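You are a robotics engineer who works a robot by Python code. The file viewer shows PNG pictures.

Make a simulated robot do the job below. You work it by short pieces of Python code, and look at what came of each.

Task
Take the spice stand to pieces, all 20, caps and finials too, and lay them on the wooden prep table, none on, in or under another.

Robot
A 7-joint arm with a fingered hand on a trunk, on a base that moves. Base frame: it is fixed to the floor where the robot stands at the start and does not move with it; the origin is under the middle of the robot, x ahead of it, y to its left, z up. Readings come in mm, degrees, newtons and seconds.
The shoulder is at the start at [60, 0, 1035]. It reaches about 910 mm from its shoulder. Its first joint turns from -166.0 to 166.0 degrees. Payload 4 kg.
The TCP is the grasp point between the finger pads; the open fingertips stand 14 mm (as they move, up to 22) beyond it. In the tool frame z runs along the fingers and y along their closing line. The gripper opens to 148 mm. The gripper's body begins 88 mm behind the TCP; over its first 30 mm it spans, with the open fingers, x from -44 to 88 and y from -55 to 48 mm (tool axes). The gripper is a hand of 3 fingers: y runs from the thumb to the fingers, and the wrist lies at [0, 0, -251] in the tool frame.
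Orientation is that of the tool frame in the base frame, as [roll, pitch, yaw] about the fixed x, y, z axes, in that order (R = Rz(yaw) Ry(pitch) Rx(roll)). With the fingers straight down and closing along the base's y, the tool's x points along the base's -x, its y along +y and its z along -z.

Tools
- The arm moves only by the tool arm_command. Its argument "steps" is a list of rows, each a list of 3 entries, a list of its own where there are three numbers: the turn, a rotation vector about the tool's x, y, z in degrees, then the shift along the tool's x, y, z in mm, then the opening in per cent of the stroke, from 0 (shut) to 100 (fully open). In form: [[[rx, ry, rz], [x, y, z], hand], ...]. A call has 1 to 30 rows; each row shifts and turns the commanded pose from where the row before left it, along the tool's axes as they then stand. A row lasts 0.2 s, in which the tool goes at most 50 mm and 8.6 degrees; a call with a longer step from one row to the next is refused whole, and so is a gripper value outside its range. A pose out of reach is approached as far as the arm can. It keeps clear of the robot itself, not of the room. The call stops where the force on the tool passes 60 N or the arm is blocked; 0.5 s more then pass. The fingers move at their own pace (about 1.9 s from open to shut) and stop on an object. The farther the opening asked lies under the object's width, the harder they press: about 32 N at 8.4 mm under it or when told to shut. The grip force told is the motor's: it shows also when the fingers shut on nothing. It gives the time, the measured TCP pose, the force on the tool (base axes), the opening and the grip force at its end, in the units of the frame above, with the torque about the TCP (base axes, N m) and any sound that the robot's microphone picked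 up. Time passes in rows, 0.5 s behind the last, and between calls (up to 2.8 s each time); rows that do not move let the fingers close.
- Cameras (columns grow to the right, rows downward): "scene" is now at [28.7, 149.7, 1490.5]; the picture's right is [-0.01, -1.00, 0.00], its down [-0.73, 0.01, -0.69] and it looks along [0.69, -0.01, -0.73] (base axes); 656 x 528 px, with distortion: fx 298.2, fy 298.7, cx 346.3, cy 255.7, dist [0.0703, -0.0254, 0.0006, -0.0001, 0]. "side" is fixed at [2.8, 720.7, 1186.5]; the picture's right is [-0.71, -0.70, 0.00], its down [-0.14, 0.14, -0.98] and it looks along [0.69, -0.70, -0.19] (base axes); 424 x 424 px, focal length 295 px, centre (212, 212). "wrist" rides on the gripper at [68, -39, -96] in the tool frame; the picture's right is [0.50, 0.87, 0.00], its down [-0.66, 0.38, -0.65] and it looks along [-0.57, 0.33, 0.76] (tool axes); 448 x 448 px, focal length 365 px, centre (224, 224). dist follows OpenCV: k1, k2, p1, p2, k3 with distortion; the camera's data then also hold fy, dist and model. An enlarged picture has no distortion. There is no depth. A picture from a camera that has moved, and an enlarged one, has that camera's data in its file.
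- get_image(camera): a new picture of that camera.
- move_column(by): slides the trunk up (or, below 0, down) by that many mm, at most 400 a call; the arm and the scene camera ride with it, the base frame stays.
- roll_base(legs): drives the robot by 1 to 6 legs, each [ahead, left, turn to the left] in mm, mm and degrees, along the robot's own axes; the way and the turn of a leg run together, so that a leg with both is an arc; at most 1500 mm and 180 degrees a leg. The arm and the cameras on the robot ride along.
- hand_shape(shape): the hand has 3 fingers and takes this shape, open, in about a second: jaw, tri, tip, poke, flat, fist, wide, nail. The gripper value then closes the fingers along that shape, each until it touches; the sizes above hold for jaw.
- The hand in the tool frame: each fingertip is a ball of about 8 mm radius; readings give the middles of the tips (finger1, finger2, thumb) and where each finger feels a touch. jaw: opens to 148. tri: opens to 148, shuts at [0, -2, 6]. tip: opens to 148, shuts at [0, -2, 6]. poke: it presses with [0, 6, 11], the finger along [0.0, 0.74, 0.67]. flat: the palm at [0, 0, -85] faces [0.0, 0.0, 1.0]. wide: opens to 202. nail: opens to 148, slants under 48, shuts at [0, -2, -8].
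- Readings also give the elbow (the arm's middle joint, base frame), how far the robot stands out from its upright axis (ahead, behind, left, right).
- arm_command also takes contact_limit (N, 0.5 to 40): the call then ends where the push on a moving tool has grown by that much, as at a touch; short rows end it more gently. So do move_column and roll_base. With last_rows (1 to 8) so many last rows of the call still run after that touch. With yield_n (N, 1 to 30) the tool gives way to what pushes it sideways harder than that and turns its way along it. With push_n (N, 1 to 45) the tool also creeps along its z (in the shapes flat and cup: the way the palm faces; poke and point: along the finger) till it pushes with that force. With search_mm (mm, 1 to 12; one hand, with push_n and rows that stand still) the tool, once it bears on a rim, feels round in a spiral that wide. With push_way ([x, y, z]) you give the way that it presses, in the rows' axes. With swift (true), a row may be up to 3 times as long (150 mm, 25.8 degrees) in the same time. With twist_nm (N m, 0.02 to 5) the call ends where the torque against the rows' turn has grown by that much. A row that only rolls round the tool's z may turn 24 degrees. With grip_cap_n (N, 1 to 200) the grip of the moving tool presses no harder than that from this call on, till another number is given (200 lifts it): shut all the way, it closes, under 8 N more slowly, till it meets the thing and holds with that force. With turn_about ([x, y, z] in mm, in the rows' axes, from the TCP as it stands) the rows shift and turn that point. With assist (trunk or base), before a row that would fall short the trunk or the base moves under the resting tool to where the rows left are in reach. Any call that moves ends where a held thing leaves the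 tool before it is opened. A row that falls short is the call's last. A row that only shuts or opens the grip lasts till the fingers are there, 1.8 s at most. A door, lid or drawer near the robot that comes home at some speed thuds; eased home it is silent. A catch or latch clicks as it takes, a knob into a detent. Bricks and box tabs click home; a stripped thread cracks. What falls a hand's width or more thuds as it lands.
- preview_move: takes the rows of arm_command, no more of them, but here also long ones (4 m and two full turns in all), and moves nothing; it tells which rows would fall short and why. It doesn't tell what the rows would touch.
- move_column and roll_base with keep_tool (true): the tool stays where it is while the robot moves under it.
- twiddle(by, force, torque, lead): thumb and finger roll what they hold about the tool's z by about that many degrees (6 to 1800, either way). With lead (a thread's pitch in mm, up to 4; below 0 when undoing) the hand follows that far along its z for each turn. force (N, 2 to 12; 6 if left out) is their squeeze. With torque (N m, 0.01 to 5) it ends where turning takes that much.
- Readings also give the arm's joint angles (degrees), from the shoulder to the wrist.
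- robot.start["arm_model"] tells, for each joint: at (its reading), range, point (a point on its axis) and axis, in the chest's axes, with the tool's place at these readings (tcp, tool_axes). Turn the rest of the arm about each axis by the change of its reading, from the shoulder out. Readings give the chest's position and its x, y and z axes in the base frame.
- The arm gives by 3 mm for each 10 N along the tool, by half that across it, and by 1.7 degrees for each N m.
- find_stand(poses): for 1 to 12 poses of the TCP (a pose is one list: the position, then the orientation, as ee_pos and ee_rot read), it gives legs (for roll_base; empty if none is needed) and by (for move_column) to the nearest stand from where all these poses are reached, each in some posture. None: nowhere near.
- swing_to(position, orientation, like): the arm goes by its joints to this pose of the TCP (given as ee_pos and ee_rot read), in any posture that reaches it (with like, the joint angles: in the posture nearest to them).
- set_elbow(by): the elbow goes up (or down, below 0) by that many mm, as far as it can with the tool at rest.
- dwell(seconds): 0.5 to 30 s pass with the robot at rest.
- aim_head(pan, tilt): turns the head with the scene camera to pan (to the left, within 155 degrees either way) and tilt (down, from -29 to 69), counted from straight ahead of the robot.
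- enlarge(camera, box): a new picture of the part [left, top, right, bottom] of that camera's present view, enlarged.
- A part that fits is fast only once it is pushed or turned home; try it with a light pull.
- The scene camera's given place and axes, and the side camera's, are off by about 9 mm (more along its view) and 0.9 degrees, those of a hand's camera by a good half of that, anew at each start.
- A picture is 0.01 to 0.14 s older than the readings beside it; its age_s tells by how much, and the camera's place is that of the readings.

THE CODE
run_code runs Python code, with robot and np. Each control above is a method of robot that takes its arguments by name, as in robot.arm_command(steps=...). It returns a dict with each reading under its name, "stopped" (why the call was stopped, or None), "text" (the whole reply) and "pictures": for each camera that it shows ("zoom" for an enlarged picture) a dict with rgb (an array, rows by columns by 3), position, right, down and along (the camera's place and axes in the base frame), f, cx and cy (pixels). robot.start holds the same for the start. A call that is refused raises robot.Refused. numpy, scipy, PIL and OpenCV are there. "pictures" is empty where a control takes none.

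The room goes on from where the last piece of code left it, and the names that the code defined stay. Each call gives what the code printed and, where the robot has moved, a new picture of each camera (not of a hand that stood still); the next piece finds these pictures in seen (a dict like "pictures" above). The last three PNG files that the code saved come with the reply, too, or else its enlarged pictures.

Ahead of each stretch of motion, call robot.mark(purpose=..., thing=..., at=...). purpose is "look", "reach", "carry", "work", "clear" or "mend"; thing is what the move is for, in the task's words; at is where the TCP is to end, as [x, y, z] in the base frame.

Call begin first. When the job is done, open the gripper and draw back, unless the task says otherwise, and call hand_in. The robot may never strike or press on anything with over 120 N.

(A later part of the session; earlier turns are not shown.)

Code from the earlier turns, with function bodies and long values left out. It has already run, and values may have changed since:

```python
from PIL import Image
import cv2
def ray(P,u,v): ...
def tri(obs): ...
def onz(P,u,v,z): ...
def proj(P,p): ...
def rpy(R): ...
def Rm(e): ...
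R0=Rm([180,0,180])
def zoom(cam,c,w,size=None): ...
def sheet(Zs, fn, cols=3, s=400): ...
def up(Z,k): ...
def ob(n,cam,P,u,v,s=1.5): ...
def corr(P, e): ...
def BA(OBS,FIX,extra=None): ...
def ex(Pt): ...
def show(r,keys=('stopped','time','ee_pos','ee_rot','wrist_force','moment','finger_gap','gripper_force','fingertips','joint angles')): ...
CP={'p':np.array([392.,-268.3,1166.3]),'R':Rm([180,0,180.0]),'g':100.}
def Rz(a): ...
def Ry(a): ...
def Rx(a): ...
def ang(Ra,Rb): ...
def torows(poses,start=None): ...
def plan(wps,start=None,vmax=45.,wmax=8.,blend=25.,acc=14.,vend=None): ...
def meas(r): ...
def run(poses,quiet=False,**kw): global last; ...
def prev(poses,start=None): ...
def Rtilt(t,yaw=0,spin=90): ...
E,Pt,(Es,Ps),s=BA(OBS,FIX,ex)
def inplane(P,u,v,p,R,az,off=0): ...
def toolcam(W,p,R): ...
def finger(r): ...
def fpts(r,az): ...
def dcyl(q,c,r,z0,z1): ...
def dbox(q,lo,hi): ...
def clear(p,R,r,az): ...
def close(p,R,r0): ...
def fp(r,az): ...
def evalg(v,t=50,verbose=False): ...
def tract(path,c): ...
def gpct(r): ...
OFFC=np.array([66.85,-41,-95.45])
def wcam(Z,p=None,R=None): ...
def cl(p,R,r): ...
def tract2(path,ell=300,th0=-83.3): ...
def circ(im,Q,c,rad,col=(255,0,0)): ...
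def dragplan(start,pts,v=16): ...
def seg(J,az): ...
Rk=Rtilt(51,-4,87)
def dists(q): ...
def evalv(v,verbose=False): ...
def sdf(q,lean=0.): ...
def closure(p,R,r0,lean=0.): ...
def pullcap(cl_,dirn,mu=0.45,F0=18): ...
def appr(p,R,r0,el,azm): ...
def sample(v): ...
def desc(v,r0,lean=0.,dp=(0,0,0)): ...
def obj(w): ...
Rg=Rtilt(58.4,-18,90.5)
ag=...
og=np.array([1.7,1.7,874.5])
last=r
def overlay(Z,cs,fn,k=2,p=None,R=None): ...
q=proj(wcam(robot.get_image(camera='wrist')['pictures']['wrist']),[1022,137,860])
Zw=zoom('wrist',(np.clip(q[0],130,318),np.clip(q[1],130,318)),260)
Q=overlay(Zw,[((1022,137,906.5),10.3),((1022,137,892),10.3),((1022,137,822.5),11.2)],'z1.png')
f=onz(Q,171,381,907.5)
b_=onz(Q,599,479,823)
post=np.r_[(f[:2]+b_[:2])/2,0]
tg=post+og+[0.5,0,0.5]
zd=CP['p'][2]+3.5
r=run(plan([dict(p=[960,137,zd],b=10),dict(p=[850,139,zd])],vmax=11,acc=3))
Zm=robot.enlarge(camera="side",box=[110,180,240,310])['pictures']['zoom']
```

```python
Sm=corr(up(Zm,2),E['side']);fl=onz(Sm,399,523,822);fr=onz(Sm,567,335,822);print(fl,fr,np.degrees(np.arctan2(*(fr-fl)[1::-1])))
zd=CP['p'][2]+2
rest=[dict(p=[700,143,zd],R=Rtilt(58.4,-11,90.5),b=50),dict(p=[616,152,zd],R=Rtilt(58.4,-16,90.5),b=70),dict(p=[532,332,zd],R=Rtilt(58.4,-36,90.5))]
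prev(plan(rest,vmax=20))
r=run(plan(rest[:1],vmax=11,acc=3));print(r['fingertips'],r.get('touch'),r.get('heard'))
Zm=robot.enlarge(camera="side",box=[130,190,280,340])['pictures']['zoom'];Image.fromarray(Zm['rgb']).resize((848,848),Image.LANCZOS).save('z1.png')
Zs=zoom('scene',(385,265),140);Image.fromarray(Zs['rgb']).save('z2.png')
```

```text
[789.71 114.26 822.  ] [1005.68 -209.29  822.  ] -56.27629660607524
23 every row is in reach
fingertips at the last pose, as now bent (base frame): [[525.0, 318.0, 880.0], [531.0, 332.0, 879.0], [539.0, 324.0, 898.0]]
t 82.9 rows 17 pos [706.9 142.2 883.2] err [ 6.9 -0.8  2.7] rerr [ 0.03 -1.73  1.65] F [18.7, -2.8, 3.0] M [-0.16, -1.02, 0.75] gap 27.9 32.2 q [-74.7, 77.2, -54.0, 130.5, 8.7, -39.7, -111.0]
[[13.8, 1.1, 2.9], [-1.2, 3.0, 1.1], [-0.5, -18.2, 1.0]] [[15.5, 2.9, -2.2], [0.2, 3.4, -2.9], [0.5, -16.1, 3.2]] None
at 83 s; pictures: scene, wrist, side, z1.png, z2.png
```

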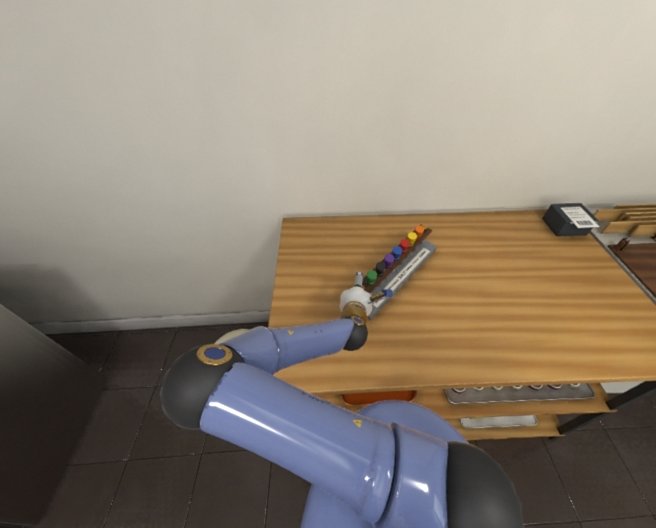

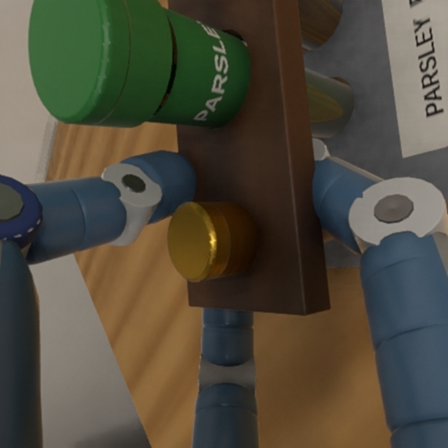

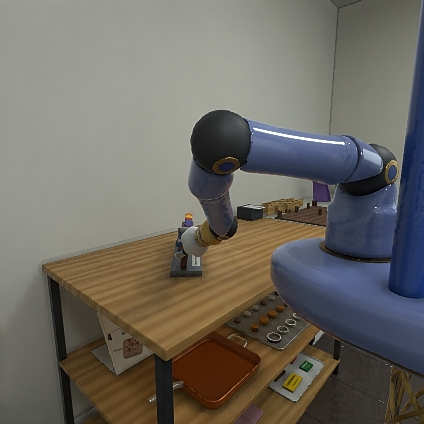

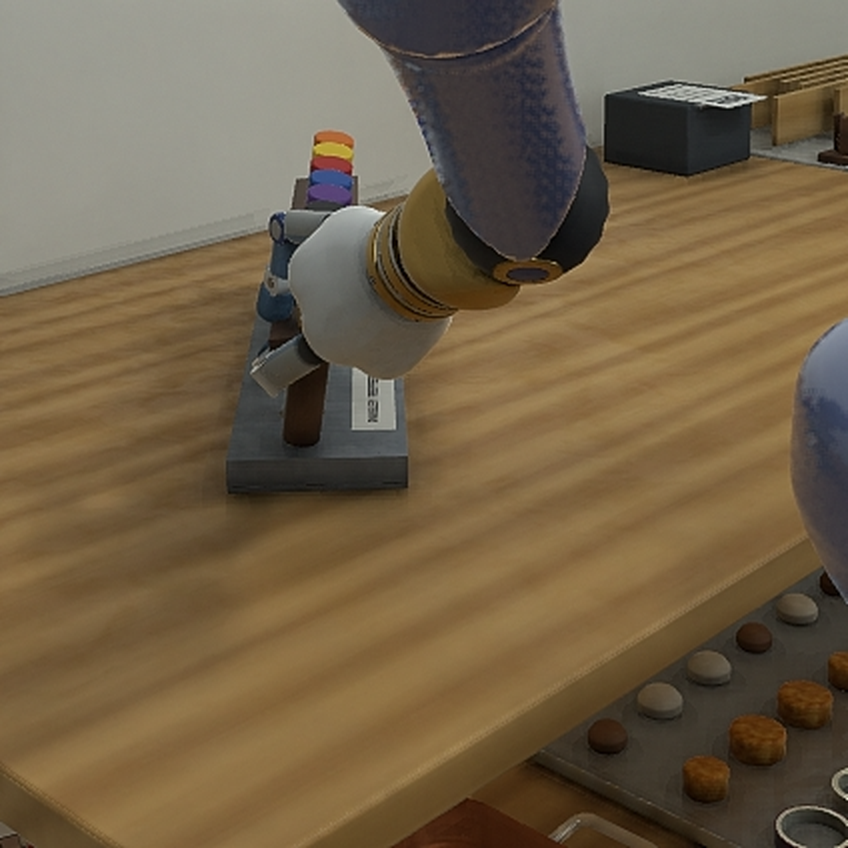

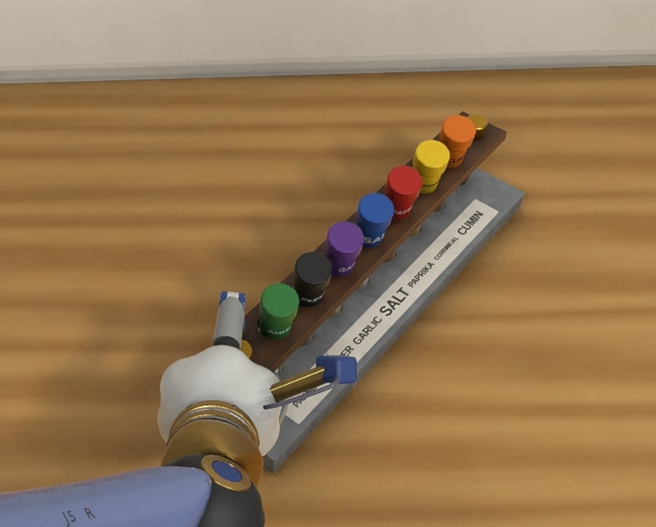

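```python
Sc=corr(Zs,E['scene']);fl=onz(Sc,273,463,822);fr=onz(Sc,524,194,822);th=np.degrees(np.arctan2(*(fr-fl)[1::-1]));print(fl,fr,th)
Sm=corr(up(Zm,2),E['side']);print(onz(Sm,408,457,822),onz(Sm,228,461,822),onz(Sm,302,438,822))
a_=np.array([np.cos(np.radians(th)),np.sin(np.radians(th))]);n_=np.array([-a_[1],a_[0]]);pin=fl[:2]+25*a_+63*n_;print('pin',pin,CP['p'])
off=pin-CP['p'][:2]
for w in ([(616,152),(532,332)],[(565,155),(530,325)],[(560,150),(560,335)],[(550,130),(545,330)]):
    ps=plan([dict(p=[*q,880],b=90) for q in w],vmax=20)
    print(w,tract2([pin]+[k[0][:2]+off for k in ps],ell=355,th0=th))
rest=[dict(p=[563,156,zd],R=Rtilt(58.4,-24,90.5),b=90),dict(p=[533,328,zd],R=Rtilt(58.4,-32,90.5))]
prev(plan(rest,vmax=20))
```

```text
[641.77 106.9  822.  ] [ 934.91 -161.3   822.  ] -42.45577986327644
[643.03 105.2  822.  ] [711.79 178.58 822.  ] [707.56 128.14 822.  ]
pin [702.74 136.51] [700.  143.  880.5]
[(616, 152), (532, 332)] ang -48 far [768.  71.] maxx 1001 corners [[471.0, 301.0], [545.0, 369.0], [738.0, 10.0], [812.0, 78.0]]
[(565, 155), (530, 325)] ang -48 far [764.  62.] maxx 1001 corners [[469.0, 295.0], [543.0, 362.0], [734.0, 2.0], [808.0, 69.0]]
[(560, 150), (560, 335)] ang -52 far [776.  57.] maxx 1001 corners [[498.0, 309.0], [576.0, 371.0], [742.0, -1.0], [821.0, 61.0]]
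[(550, 130), (545, 330)] ang -51 far [766.  56.] maxx 1001 corners [[483.0, 303.0], [561.0, 366.0], [733.0, -3.0], [811.0, 60.0]]
17 would fall short: row 11, 12, 13, 14, 15, 16 (row 11: joint 7 at its end (1 is at the shoulder); short by 11.0 mm and 1.0 degrees; another posture of the arm reaches the last pose; with assist the robot looks for a place from which the rows are in reach)
fingertips at the last pose, as now bent (base frame): [[526.0, 314.0, 880.0], [531.0, 327.0, 879.0], [540.0, 320.0, 898.0]]
at 83 s; pictures: scene, wrist, side
```

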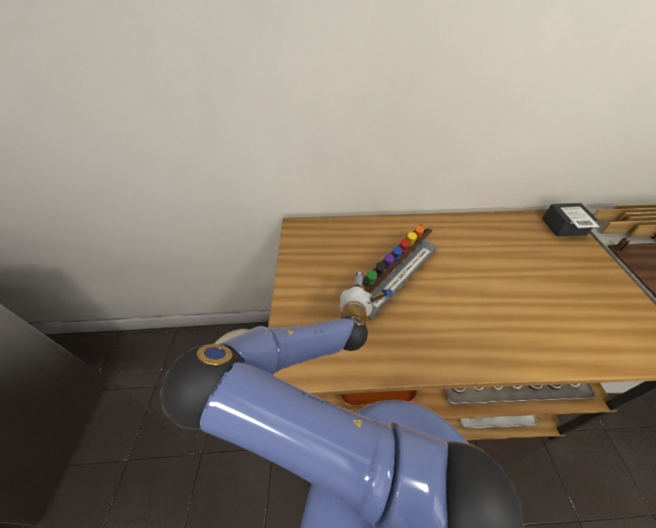

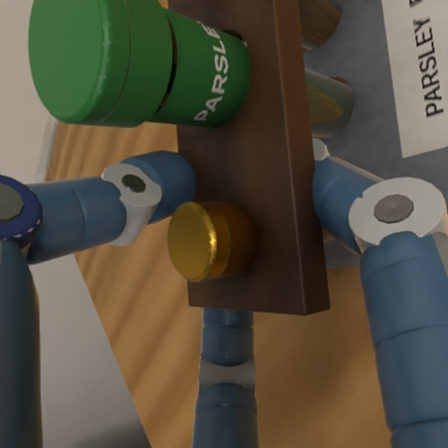

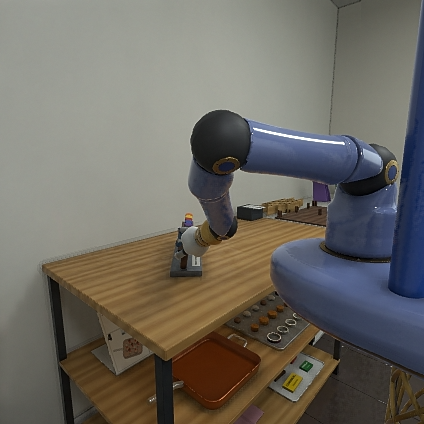

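```python
rest=[dict(p=[618,158,zd],R=Rtilt(58.4,-16,90.5),b=80),dict(p=[534,325,zd],R=Rtilt(58.4,-33,90.5))]
ps=plan(rest,vmax=12,wmax=2.5,acc=3);rp=prev(ps)
if 'every row' in rp['text']:
    r=run(ps);print(r['text'])
    Zm=robot.enlarge(camera="side",box=[110,190,280,360])['pictures']['zoom'];Image.fromarray(Zm['rgb']).resize((848,848),Image.LANCZOS).save('z1.png')
```

```text
26 would fall short: row 16, 17, 18, 19, 20, 21, 22, 23, 24, 25 (row 16: the arm would meet the robot's body; short by 11.0 mm and 1.0 degrees; another posture of the arm reaches the last pose; with assist the robot looks for a place from which the rows are in reach)
fingertips at the last pose, as now bent (base frame): [[527.0, 311.0, 880.0], [532.0, 324.0, 879.0], [541.0, 317.0, 898.0]]
at 83 s; pictures: scene, wrist, side
```

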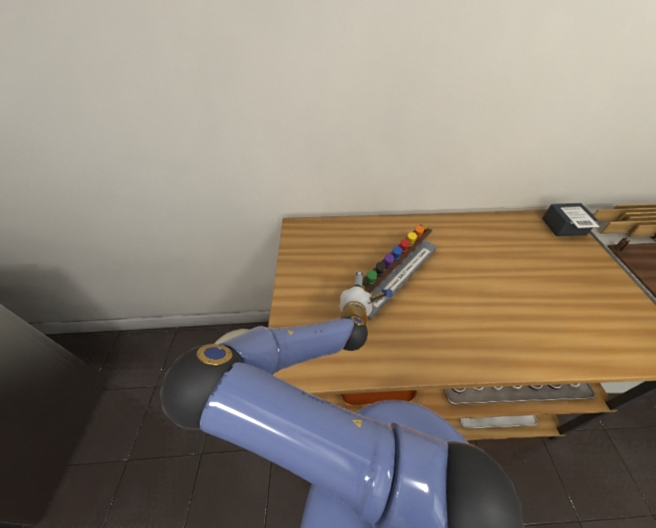

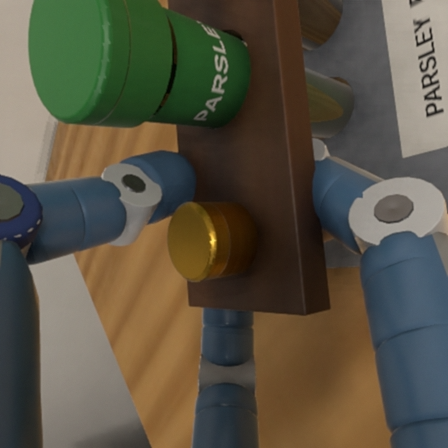

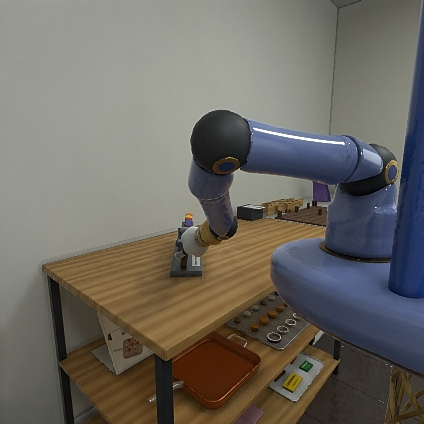

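```python
print(last['elbow'])
r=robot.set_elbow(by=130);last=r;print(r['text'])
ps=plan(rest,vmax=12,wmax=2.5,acc=3);rp=prev(ps)
if 'every row' in rp['text']:
    r=run(ps);print(r['text'])
    Zm=robot.enlarge(camera="side",box=[110,190,280,360])['pictures']['zoom'];Image.fromarray(Zm['rgb']).resize((848,848),Image.LANCZOS).save('z1.png')
```

```text
[317.5, 369.9, 1204.9]
time: 84.3
ee_pos: [706.1, 141.1, 882.5]
ee_rot: [-119.9, -0.3, -99.4]
wrist_force: [15.1, -3.1, 2.6]
moment: [-0.18, -0.93, 0.64]
finger_gap: 27.8
gripper_force: 32.2
shape: jaw
fingertips: [[13.8, 1.1, 2.9], [-0.8, 2.7, -0.2], [0.5, -18.6, -0.2]]
touch: [[15.5, 3.0, -1.9], [-0.3, 3.5, -3.7], [0.2, -15.9, 2.9]]
joint angles: [-38.0, 52.7, -15.7, 130.6, 30.3, -55.0, -166.7]
elbow: [436.5, 230.3, 1323.6]
trunk travel left (down, up): [-583.0, 7.0]
robot x, y, heading: [143.8, 57.2, -0.1]
stands out: [585.0, 313.0, 328.0, 309.0]
chest position: [143.5, 58.5, 1149.5]
chest axes: [[1.0, -0.0013, -0.0012], [0.0013, 1.0, 0.0004], [0.0012, -0.0004, 1.0]]
head pan, tilt: [-0.8, 46.7]
26 would fall short: row 16, 17, 18, 19, 20, 21, 22, 23, 24 (row 16: joint 7 at its end (1 is at the shoulder); short by 8.0 mm and 1.0 degrees; another posture of the arm reaches the last pose; with assist the robot looks for a place from which the rows are in reach)
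fingertips at the last pose, as now bent (base frame): [[527.0, 311.0, 880.0], [531.0, 325.0, 880.0], [541.0, 318.0, 898.0]]
at 84 s; pictures: scene, wrist, side
```

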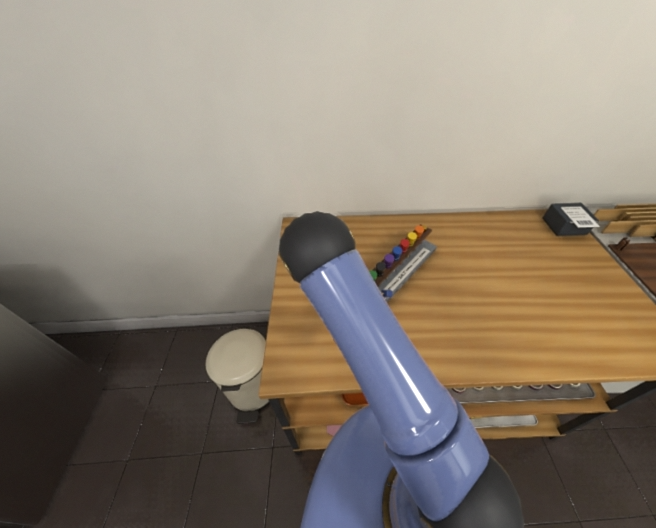

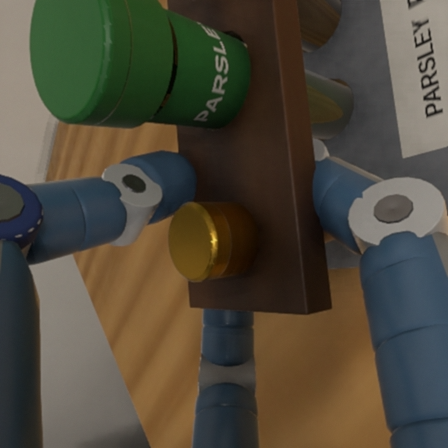

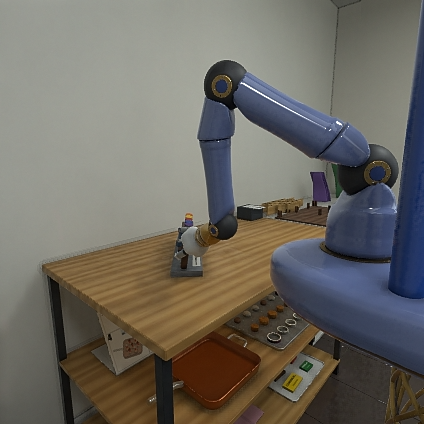

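```python
opts=[]
for mid,end in (((618,158),(534,325)),((640,170),(540,325)),((625,160),(560,330)),((640,170),(555,330))):
    for y1,y2 in ((-16,-45),(-24,-45),(-28,-55),(-11,-22),(-5,-10),(-20,-38)):
        w=[dict(p=[*mid,zd],R=Rtilt(58.4,y1,90.5),b=80),dict(p=[*end,zd],R=Rtilt(58.4,y2,90.5))]
        ps=plan(w,vmax=12,wmax=2.5,acc=3);t=robot.preview_move(steps=torows(ps[:30]))['text'].split('\n')[0]
        print(mid,end,y1,y2,len(ps),t[:150])
    print(tract2([pin]+[k[0][:2]+off for k in ps],ell=355,th0=th))
```

```text
(618, 158) (534, 325) -16 -45 26 every row is in reach
(618, 158) (534, 325) -24 -45 26 every row is in reach
(618, 158) (534, 325) -28 -55 26 every row is in reach
(618, 158) (534, 325) -11 -22 26 would fall short: row 19, 20, 21, 22, 23, 24, 25 (row 19: joint 7 at its end (1 is at the shoulder); short by 5.0 mm and 0.0 degrees; another posture 
(618, 158) (534, 325) -5 -10 26 would fall short: row 25 (row 25: joint 7 at its end (1 is at the shoulder); short by 5.0 mm and 0.0 degrees; another posture of the arm reaches the l
(618, 158) (534, 325) -20 -38 26 every row is in reach
ang -47 far [773.  67.] maxx 1001 corners [[474.0, 294.0], [547.0, 362.0], [744.0, 6.0], [817.0, 74.0]]
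(640, 170) (540, 325) -16 -45 25 every row is in reach
(640, 170) (540, 325) -24 -45 25 every row is in reach
(640, 170) (540, 325) -28 -55 26 every row is in reach
(640, 170) (540, 325) -11 -22 25 would fall short: row 18, 19, 20, 21, 22, 23, 24 (row 18: joint 7 at its end (1 is at the shoulder); short by 6.0 mm and 0.0 degrees; another posture 
(640, 170) (540, 325) -5 -10 25 would fall short: row 24 (row 24: joint 7 at its end (1 is at the shoulder); short by 5.0 mm and 0.0 degrees; another posture of the arm reaches the l
(640, 170) (540, 325) -20 -38 25 every row is in reach
ang -46 far [780.  68.] maxx 1001 corners [[480.0, 293.0], [552.0, 362.0], [752.0, 7.0], [824.0, 76.0]]
(625, 160) (560, 330) -16 -45 25 every row is in reach
(625, 160) (560, 330) -24 -45 25 every row is in reach
(625, 160) (560, 330) -28 -55 26 every row is in reach
(625, 160) (560, 330) -11 -22 25 would fall short: row 19, 20, 21, 22, 23, 24 (row 19: the arm would meet the robot's body; short by 12.0 mm and 1.0 degrees; another posture of the ar
(625, 160) (560, 330) -5 -10 25 every row is in reach
(625, 160) (560, 330) -20 -38 25 every row is in reach
ang -49 far [788.  62.] maxx 1001 corners [[499.0, 301.0], [575.0, 367.0], [756.0, 2.0], [832.0, 67.0]]
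(640, 170) (555, 330) -16 -45 24 every row is in reach
(640, 170) (555, 330) -24 -45 24 every row is in reach
(640, 170) (555, 330) -28 -55 26 every row is in reach
(640, 170) (555, 330) -11 -22 24 would fall short: row 17, 18, 19, 20, 21, 22, 23 (row 17: joint 7 at its end (1 is at the shoulder); short by 3.0 mm and 0.0 degrees; another posture 
(640, 170) (555, 330) -5 -10 24 would fall short: row 23 (row 23: joint 7 at its end (1 is at the shoulder); short by 4.0 mm and 0.0 degrees; another posture of the arm reaches the l
(640, 170) (555, 330) -20 -38 24 every row is in reach
ang -48 far [787.  66.] maxx 1001 corners [[494.0, 300.0], [569.0, 367.0], [757.0, 6.0], [832.0, 72.0]]
at 84 s; pictures: scene, wrist, side
```

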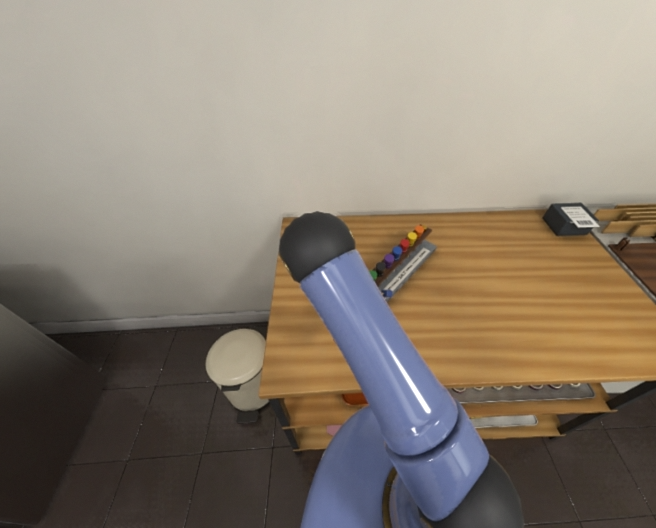

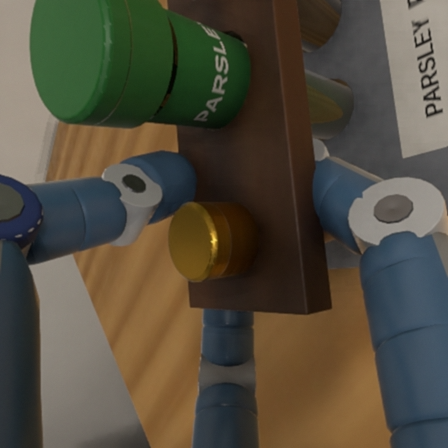

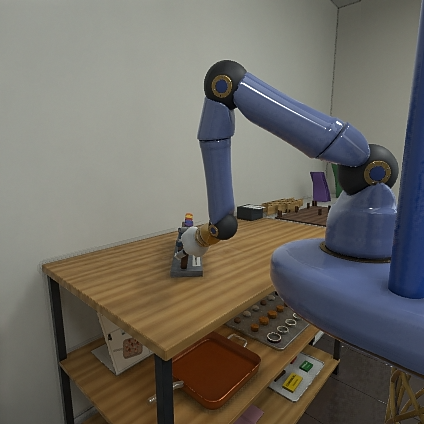

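```python
rest=[dict(p=[618,158,zd],R=Rtilt(58.4,-20,90.5),b=80),dict(p=[535,324,zd],R=Rtilt(58.4,-39,90.5))]
ps=plan(rest,vmax=12,wmax=2.5,acc=3);rp=prev(ps)
if 'every row' in rp['text']:
    r=run(ps);print(r['text'])
    Zm=robot.enlarge(camera="side",box=[110,190,280,360])['pictures']['zoom'];Image.fromarray(Zm['rgb']).resize((848,848),Image.LANCZOS).save('z1.png')
```

```text
26 every row is in reach
fingertips at the last pose, as now bent (base frame): [[526.0, 311.0, 880.0], [532.0, 324.0, 880.0], [541.0, 316.0, 898.0]]
t 91.2 rows 26 pos [538.5 313.2 881.9] err [  3.5 -10.8   1.4] rerr [-0.93 -0.42  1.75] F [11.2, -15.3, 6.2] M [-0.48, -0.39, 1.04] gap 27.9 31.4 q [-108.1, 73.9, -51.5, 108.9, -7.0, 37.0, -62.4]
time: 91.2
ee_pos: [538.5, 313.2, 881.9]
ee_rot: [-120.7, -0.9, -127.0]
wrist_force: [11.2, -15.3, 6.2]
moment: [-0.48, -0.39, 1.04]
finger_gap: 27.9
gripper_force: 31.4
shape: jaw
fingertips: [[16.2, -1.7, 3.6], [4.1, 3.7, -0.1], [0.0, -16.1, 0.7]]
touch: [[19.9, 2.8, -2.9], [3.1, 4.0, -5.5], [2.1, -14.4, 3.9]]
joint angles: [-108.1, 73.9, -51.5, 108.9, -7.0, 37.0, -62.4]
elbow: [127.9, 379.2, 1216.0]
joints allow a turn about the tool's z of: [0.0, -150.0]
trunk travel left (down, up): [-583.0, 7.0]
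robot x, y, heading: [143.9, 57.1, -0.1]
stands out: [416.0, 313.0, 442.0, 309.0]
chest position: [142.8, 58.1, 1149.6]
chest axes: [[1.0, -0.002, -0.0008], [0.002, 1.0, 0.0014], [0.0008, -0.0014, 1.0]]
head pan, tilt: [-0.8, 46.7]
at 91 s; pictures: scene, wrist, side, z1.png
```

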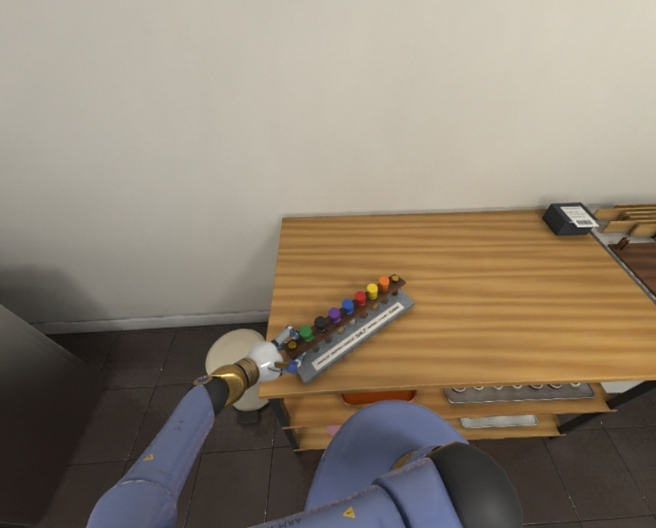

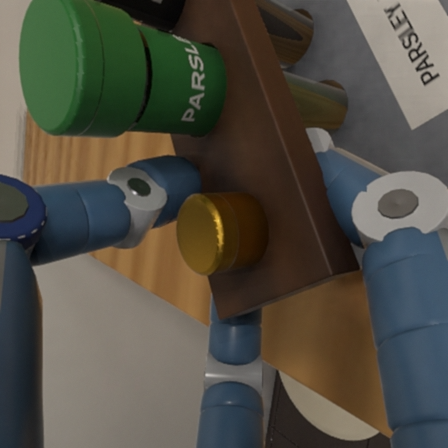

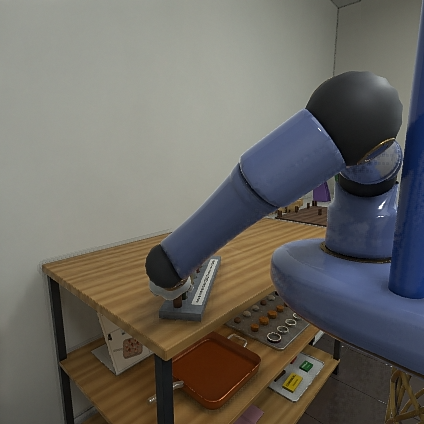

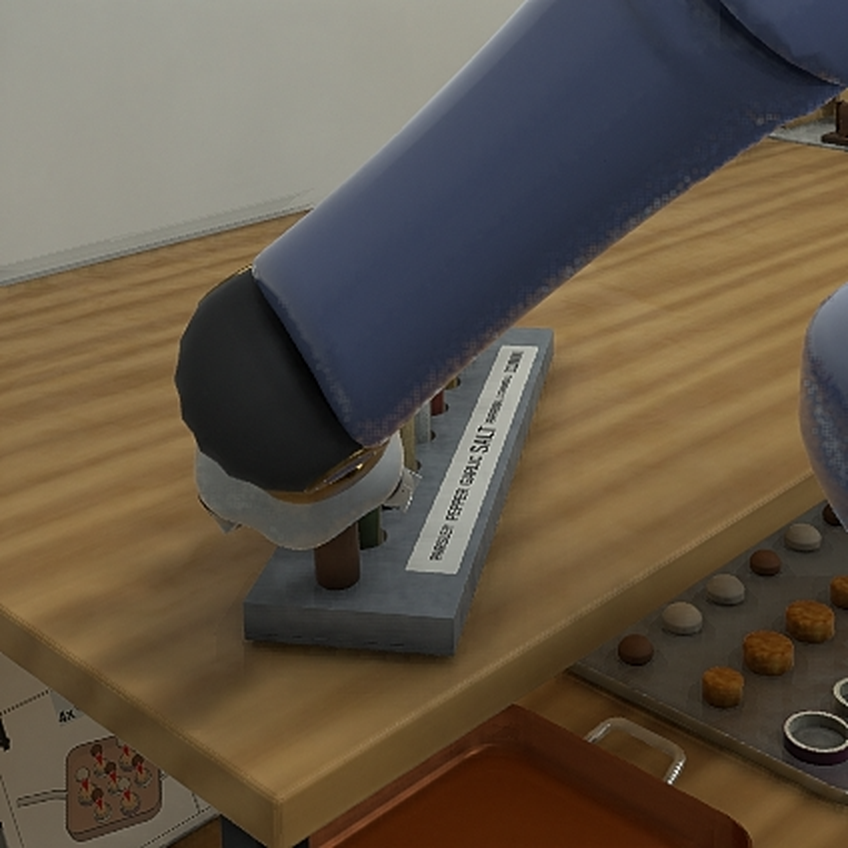

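```python
p,R=meas(last);Q=wcam(seen['wrist'],p,R)
fin=onz(Q,198,234,907);gc=onz(Q,42,65,942.5);print('fin',fin,'green',gc)
Zs=zoom('scene',(350,325),140);Sc=corr(Zs,E['scene']);Image.fromarray(cv2.resize(Zs['rgb'],None,fx=2,fy=2,interpolation=cv2.INTER_CUBIC)).save('z1.png')
print([p+R@np.array(t) for t in last['fingertips']],R[:,2])
Sm=corr(up(Zm,2),E['side']);print('bFL',onz(Sm,455,618,822),'bFR',onz(Sm,553,329,822),'foot',onz(Sm,338,579,822))
```

```text
fin [520.15 315.51 907.  ] green [534.16 282.52 942.5 ]
[array([531.91, 297.87, 881.78]), array([534.43, 311.08, 878.83]), array([545.67, 308.06, 895.38])] [ 0.68 -0.52 -0.51]
bFL [460.99 283.56 822.  ] bFR [692.83 -36.88 822.  ] foot [528.27 298.64 822.  ]
at 91 s; pictures: z1.png
```

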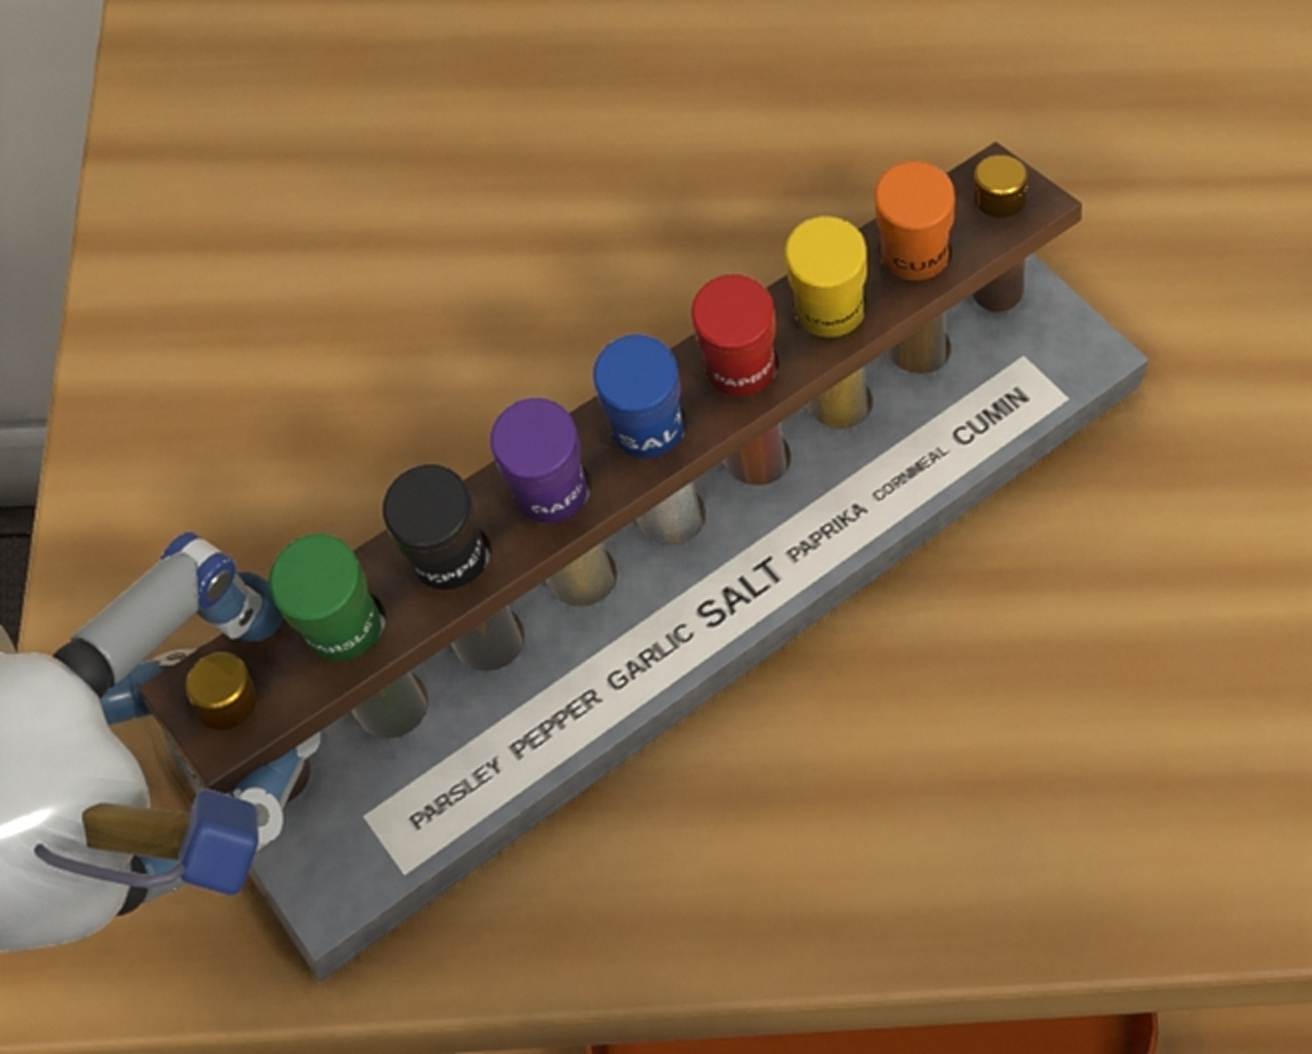

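```python
robot.mark(purpose="clear",thing="left post of the spice stand",at=[490,345,960])
Re=Rtilt(58.4,-38,90.5);hx=np.array([np.cos(np.radians(-38)),np.sin(np.radians(-38)),0])
r=run(plan([dict(p=[542.5,304,880],R=Re)],vmax=6,acc=4));print(r.get('heard'),r['fingertips'])
p0_=CP['p'].copy()
ps=[(p0_-hx*1.5*i+np.array([0,0,0.2*i]),Re,gpct(48)) for i in range(1,7)]
r=run(ps);print(r.get('heard'),r['fingertips'])
Zs=zoom('scene',(350,325),140);Image.fromarray(cv2.resize(Zs['rgb'],None,fx=2,fy=2,interpolation=cv2.INTER_CUBIC)).save('z1.png')
```

```text
t 92.5 rows 5 pos [542.9 304.  883.2] err [0.4 0.  3.2] rerr [-0.54 -0.59  1.24] F [5.1, 3.2, 4.4] M [-0.39, -0.55, 0.52] gap 27.9 32.3 q [-108.1, 73.8, -51.8, 111.4, -7.5, 33.9, -62.0]
None [[14.5, 1.1, 2.9], [3.1, 4.7, -0.6], [0.5, -17.3, -1.6]]
t 94.4 rows 6 pos [535.3 308.6 883.3] err [-0.11 -0.94  2.1 ] rerr [0.19 0.36 0.03] F [-0.7, -0.1, 0.1] M [0.01, 0.02, -0.02] gap 83.3 0.0 q [-108.1, 72.4, -51.1, 110.8, -6.9, 35.7, -61.9]
None [[41.7, 23.9, 6.2], [-41.8, 23.9, 6.0], [-0.2, -50.1, 6.0]]
at 95 s; pictures: scene, wrist, side, z1.png
```

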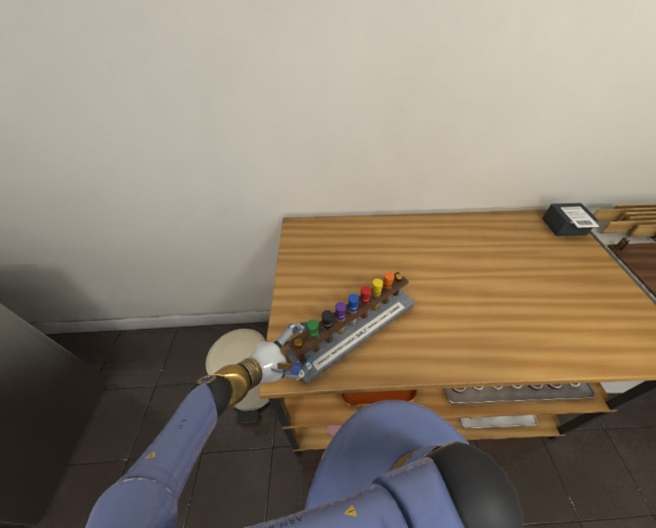

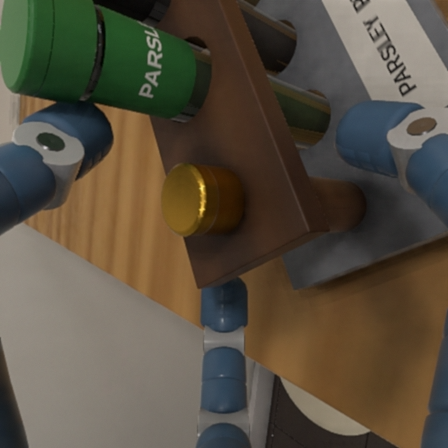

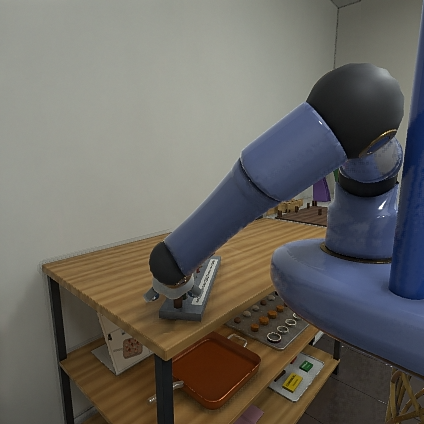

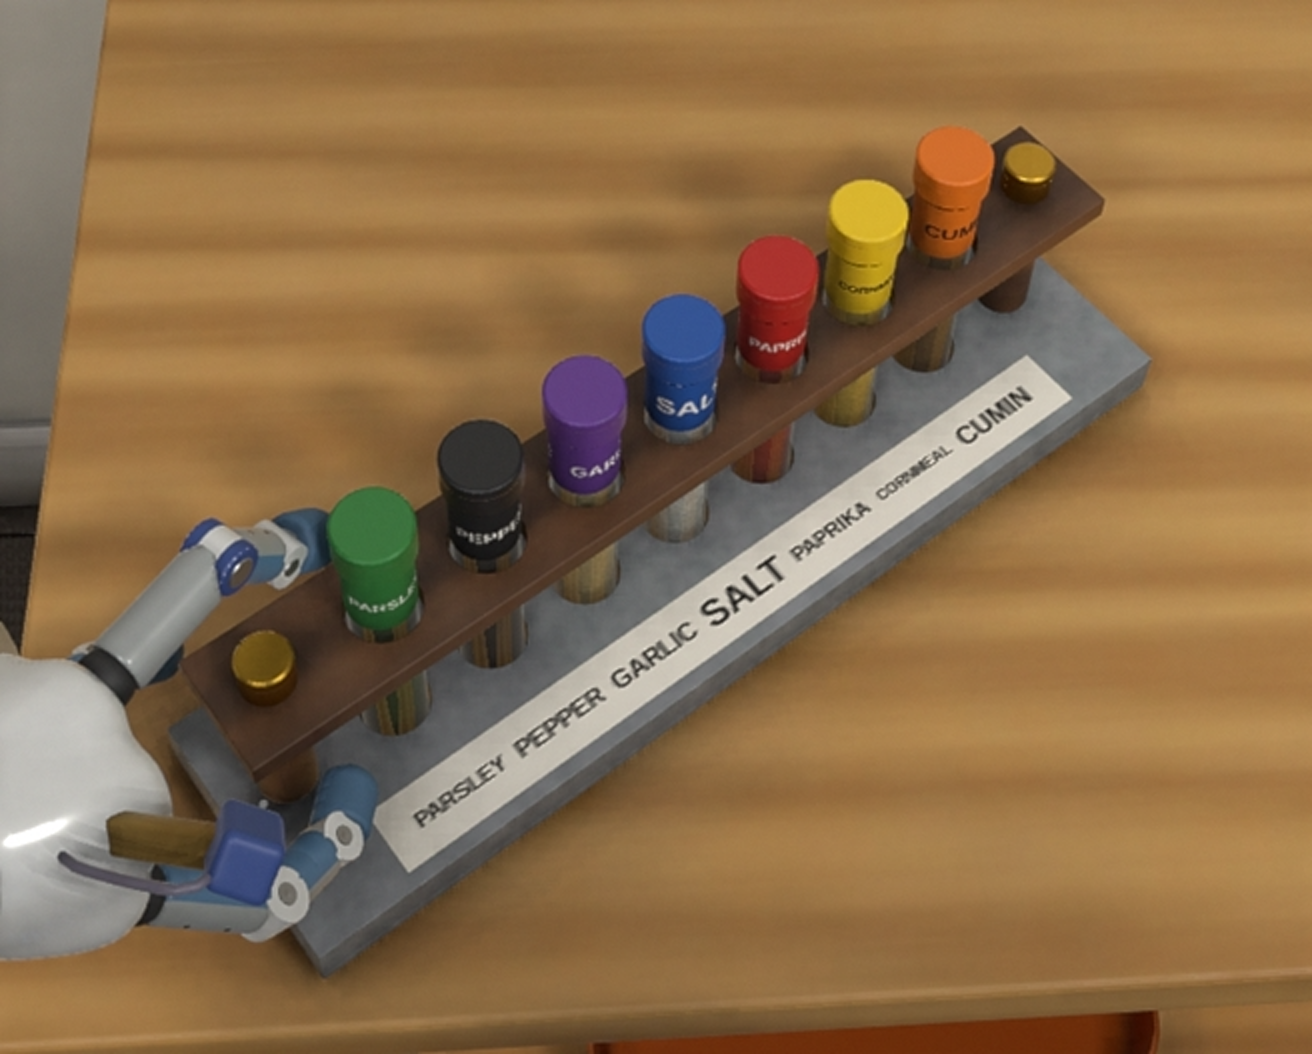

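```python
Sc=corr(up(Zs,2),E['scene'])
px={'finL':(264,656,907),'green':(373,528,942.5),'black':(481,459,942.5),'purple':(585,393,942.5),'blue':(684,331,942.5),'red':(778,271,942.5),'yellow':(868,213,942.5),'orange':(955,159,942.5),'finR':(1029,163,907)}
POS={n:onz(Sc,*v) for n,v in px.items()}
for n in POS: print(n,POS[n])
bFL=onz(Sc,325,962,822.5);bFR=onz(Sc,1151,361,822.5);print(bFL,bFR,np.degrees(np.arctan2(*(bFR-bFL)[1::-1])))
print('wrist finL',onz(wcam(seen['wrist']),184,200,907))
def Rv(psi): return Rz(psi)@R0
RG=Rv(-84)
o=POS['orange']
w=[dict(p=CP['p']-hx*55+[0,0,22],g=gpct(48),b=25,v=30),dict(p=CP['p']-hx*50+[0,0,120],R=Rtilt(42,-45,70),b=60),dict(p=[620,160,1045],R=Rtilt(15,-50,10),g=gpct(34),b=60),dict(p=[o[0],o[1],1000],R=RG,g=gpct(32))]
ps=plan(w);rp=prev(ps)
```

```text
finL [526.01 300.86 907.  ]
green [551.63 264.03 942.5 ]
black [576.61 229.59 942.5 ]
purple [601.65 194.81 942.5 ]
blue [626.28 160.14 942.5 ]
red [651.22 125.69 942.5 ]
yellow [676.44  91.19 942.5 ]
orange [700.92  56.46 942.5 ]
finR [727.16  20.18 907.  ]
[458.69 284.24 822.5 ] [691.24 -35.93 822.5 ] -54.00870124142134
wrist finL [524.05 303.89 907.  ]
23 every row is in reach
fingertips at the last pose, as now bent (base frame): [[719.0, 99.0, 994.0], [728.0, 15.0, 994.0], [651.0, 49.0, 995.0]]
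at 95 s; pictures: scene, wrist, side
```

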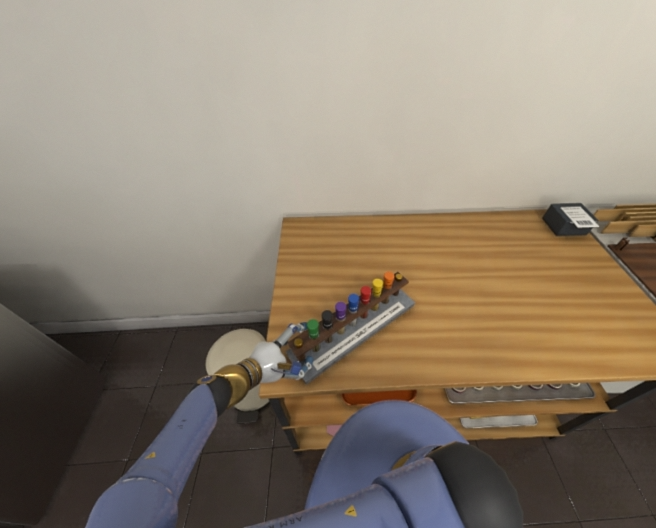

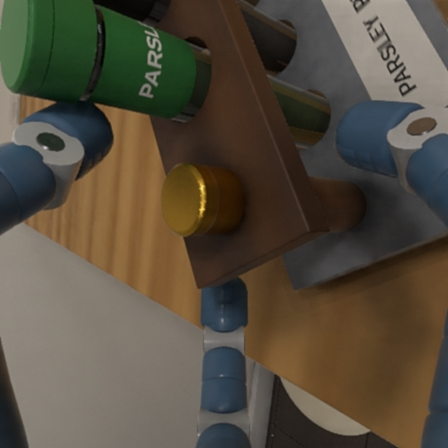

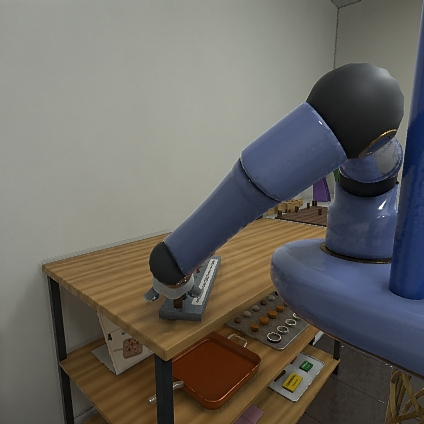

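```python
robot.mark(purpose="clear",thing="left post of the spice stand",at=[496,340,1000])
r=run(ps[:23],quiet=True) if False else None
robot.mark(purpose="reach",thing="cumin cap",at=[o[0],o[1],938])
r=run(ps);print(r['text'])
Wn=robot.get_image(camera='wrist')['pictures']['wrist']
Zw=zoom('wrist',(224,130),240)
Q=overlay(Zw,[(POS[n],14.3) for n in ('orange','yellow')]+[(POS['finR'],10.3)],'z1.png')
```

```text
t 99.9 rows 23 pos [ 700.7   51.6 1000.7] err [-0.22 -4.86  0.7 ] rerr [0.28 0.23 0.  ] F [0.0, 0.3, -0.1] M [0.01, 0.0, 0.02] gap 48.7 0.1 q [-33.6, 44.0, -51.7, 92.3, 38.0, 63.0, -34.6]
time: 99.9
ee_pos: [700.7, 51.6, 1000.7]
ee_rot: [-179.8, -0.3, 96.0]
wrist_force: [0.0, 0.3, -0.1]
moment: [0.01, 0.0, 0.02]
finger_gap: 48.7
gripper_force: 0.1
shape: jaw
fingertips: [[27.5, 16.1, 5.8], [-27.8, 15.8, 6.0], [-0.6, -31.5, 6.7]]
joint angles: [-33.6, 44.0, -51.7, 92.3, 38.0, 63.0, -34.6]
elbow: [425.2, 172.3, 1374.6]
joints allow a turn about the tool's z of: [220.0, -210.0]
trunk travel left (down, up): [-583.0, 7.0]
robot x, y, heading: [143.8, 57.2, -0.1]
stands out: [612.0, 313.0, 329.0, 309.0]
chest position: [142.6, 59.1, 1147.7]
chest axes: [[1.0, -0.0015, -0.0002], [0.0015, 1.0, -0.0002], [0.0002, 0.0001, 1.0]]
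head pan, tilt: [-0.8, 46.7]
at 100 s; pictures: scene, wrist, side, z1.png
```

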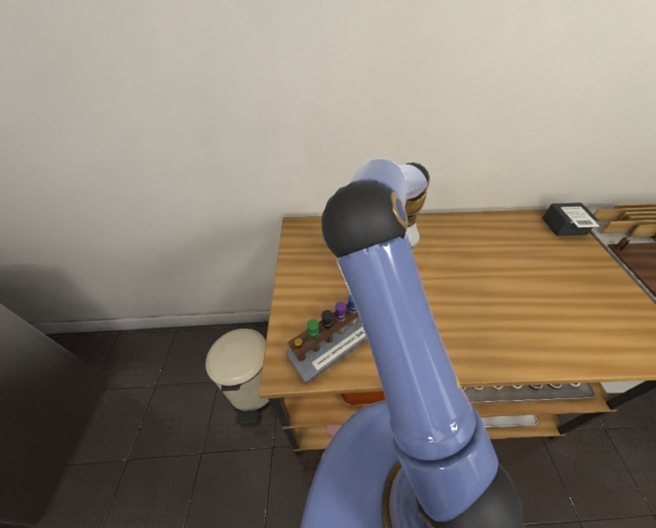

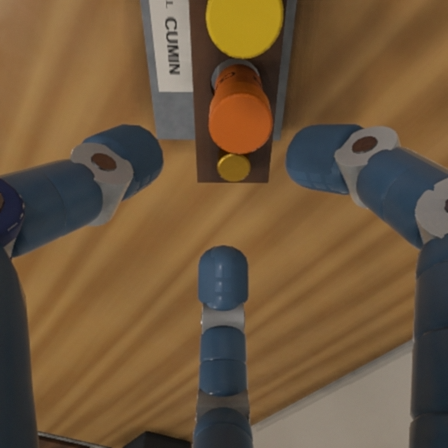

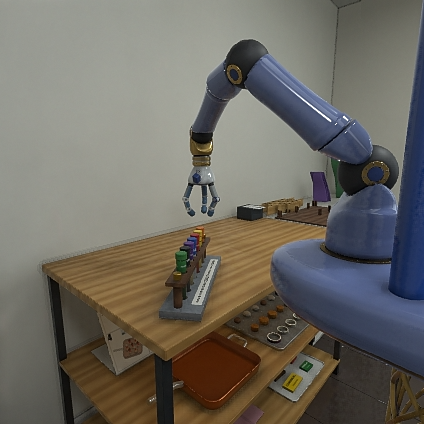

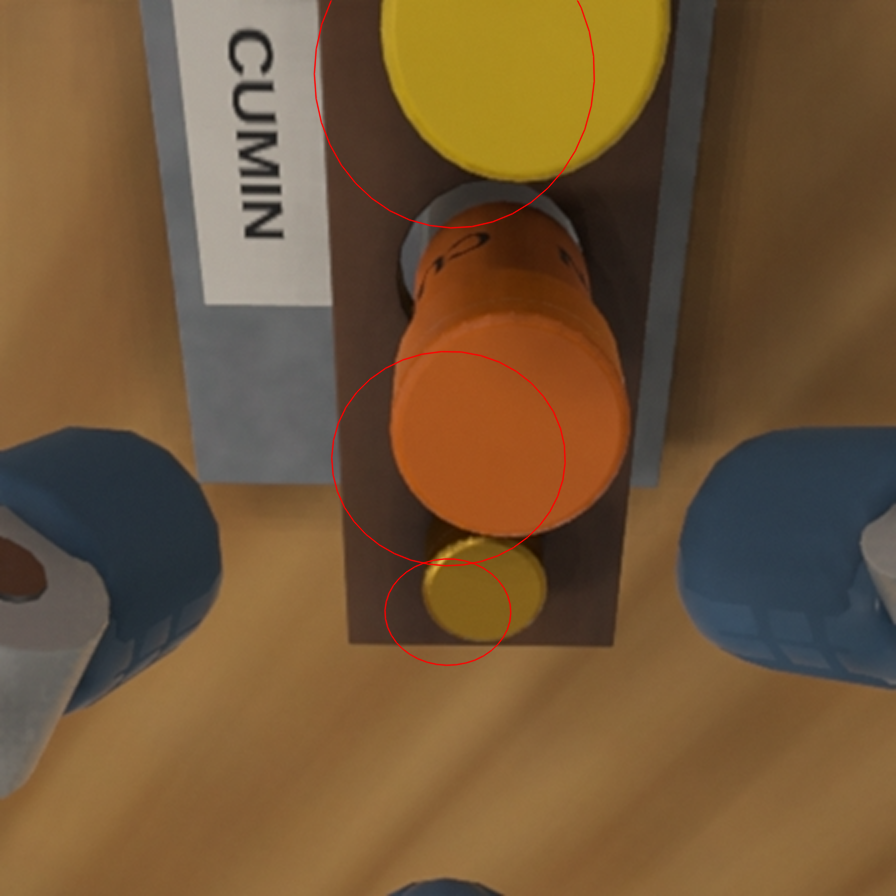

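```python
print('tcp by cam',Wn['position']-RG@OFFC)
c_or=onz(Q,510,425,942.5);c_ye=onz(Q,526,30,942.5);c_fr=onz(Q,484,588,907)
print(c_or,c_ye,c_fr,'rail end',onz(Q,349,643,892),onz(Q,614,646,892),'base',onz(Q,198,482,822.5),onz(Q,658,486,822.5))
g=np.array([c_or[0],c_or[1],939.])
r=run(plan([dict(p=g+[0,0,35],b=15),dict(p=g,v=14)],vmax=25))
r=run([(CP['p'],RG,0)],grip_cap_n=20);print(r['fingertips'],r.get('touch'),r.get('heard'))
robot.mark(purpose="work",thing="cumin cap (pull it off)",at=(g+[0,0,14]).tolist())
r=run(plan([dict(p=g+[0,0,14])],vmax=4,acc=3));print(r['text'])
Zm=zoom('side',(200,248),50);Image.fromarray(Zm['rgb']).resize((848,848),Image.LANCZOS).save('z1.png')
```

```text
tcp by cam [ 703.36   51.4  1001.35]
[703.94  64.99 942.5 ] [679.41  99.35 942.5 ] [729.12  27.55 907.  ] rail end [722.31  -3.27 892.  ] [761.3   24.25 892.  ] base [694.85 -29.04 822.5 ] [777.63  29.9  822.5 ]
t 101.4 rows 5 pos [703.1  60.5 939. ] err [-0.84 -4.49  0.  ] rerr [0.09 0.11 0.2 ] F [0.4, -1.1, 0.6] M [-0.02, -0.01, 0.03] gap 48.7 0.1 q [-32.7, 49.7, -48.0, 94.1, 43.0, 56.5, -36.6]
t 102.9 rows 1 pos [703.2  60.5 939.2] err [-0.74 -4.49  0.2 ] rerr [0.1  0.01 0.2 ] F [-0.3, 0.1, 0.2] M [-0.01, -0.02, 0.01] gap 24.8 11.5 q [-32.7, 49.6, -48.0, 94.1, 43.0, 56.5, -36.6]
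[[14.5, 9.0, 6.8], [-20.0, 11.7, 6.0], [0.5, -19.4, 6.0]] [[10.5, 5.6, 5.9], [-15.0, 9.1, 6.1], [0.4, -13.8, 6.6]] None
t 104.5 rows 5 pos [702.3  62.9 953. ] err [-1.64 -2.09  0.  ] rerr [0.09 0.11 0.1 ] F [0.5, 0.2, -1.0] M [-0.01, 0.0, 0.02] gap 24.0 20.1 q [-33.4, 48.3, -48.7, 93.9, 41.7, 57.8, -35.6]
time: 104.5
ee_pos: [702.3, 62.9, 953.0]
ee_rot: [-179.9, -0.1, 96.1]
wrist_force: [0.5, 0.2, -1.0]
moment: [-0.01, 0.0, 0.02]
finger_gap: 24.0
gripper_force: 20.1
shape: jaw
fingertips: [[14.8, 9.2, 5.2], [-19.9, 10.6, 5.6], [0.0, -18.2, 5.0]]
touch: [[9.7, 6.2, 5.0], [-15.5, 9.5, 5.0], [0.5, -12.8, 5.0]]
joint angles: [-33.4, 48.3, -48.7, 93.9, 41.7, 57.8, -35.6]
elbow: [442.9, 185.0, 1354.9]
joints allow a turn about the tool's z of: [220.0, -210.0]
trunk travel left (down, up): [-583.0, 7.0]
robot x, y, heading: [143.8, 57.2, -0.1]
stands out: [616.0, 313.0, 329.0, 309.0]
chest position: [142.6, 59.0, 1147.7]
chest axes: [[1.0, -0.0015, -0.0002], [0.0015, 1.0, -0.0001], [0.0002, 0.0001, 1.0]]
head pan, tilt: [-0.8, 46.7]
at 104 s; pictures: scene, wrist, side, z1.png
```

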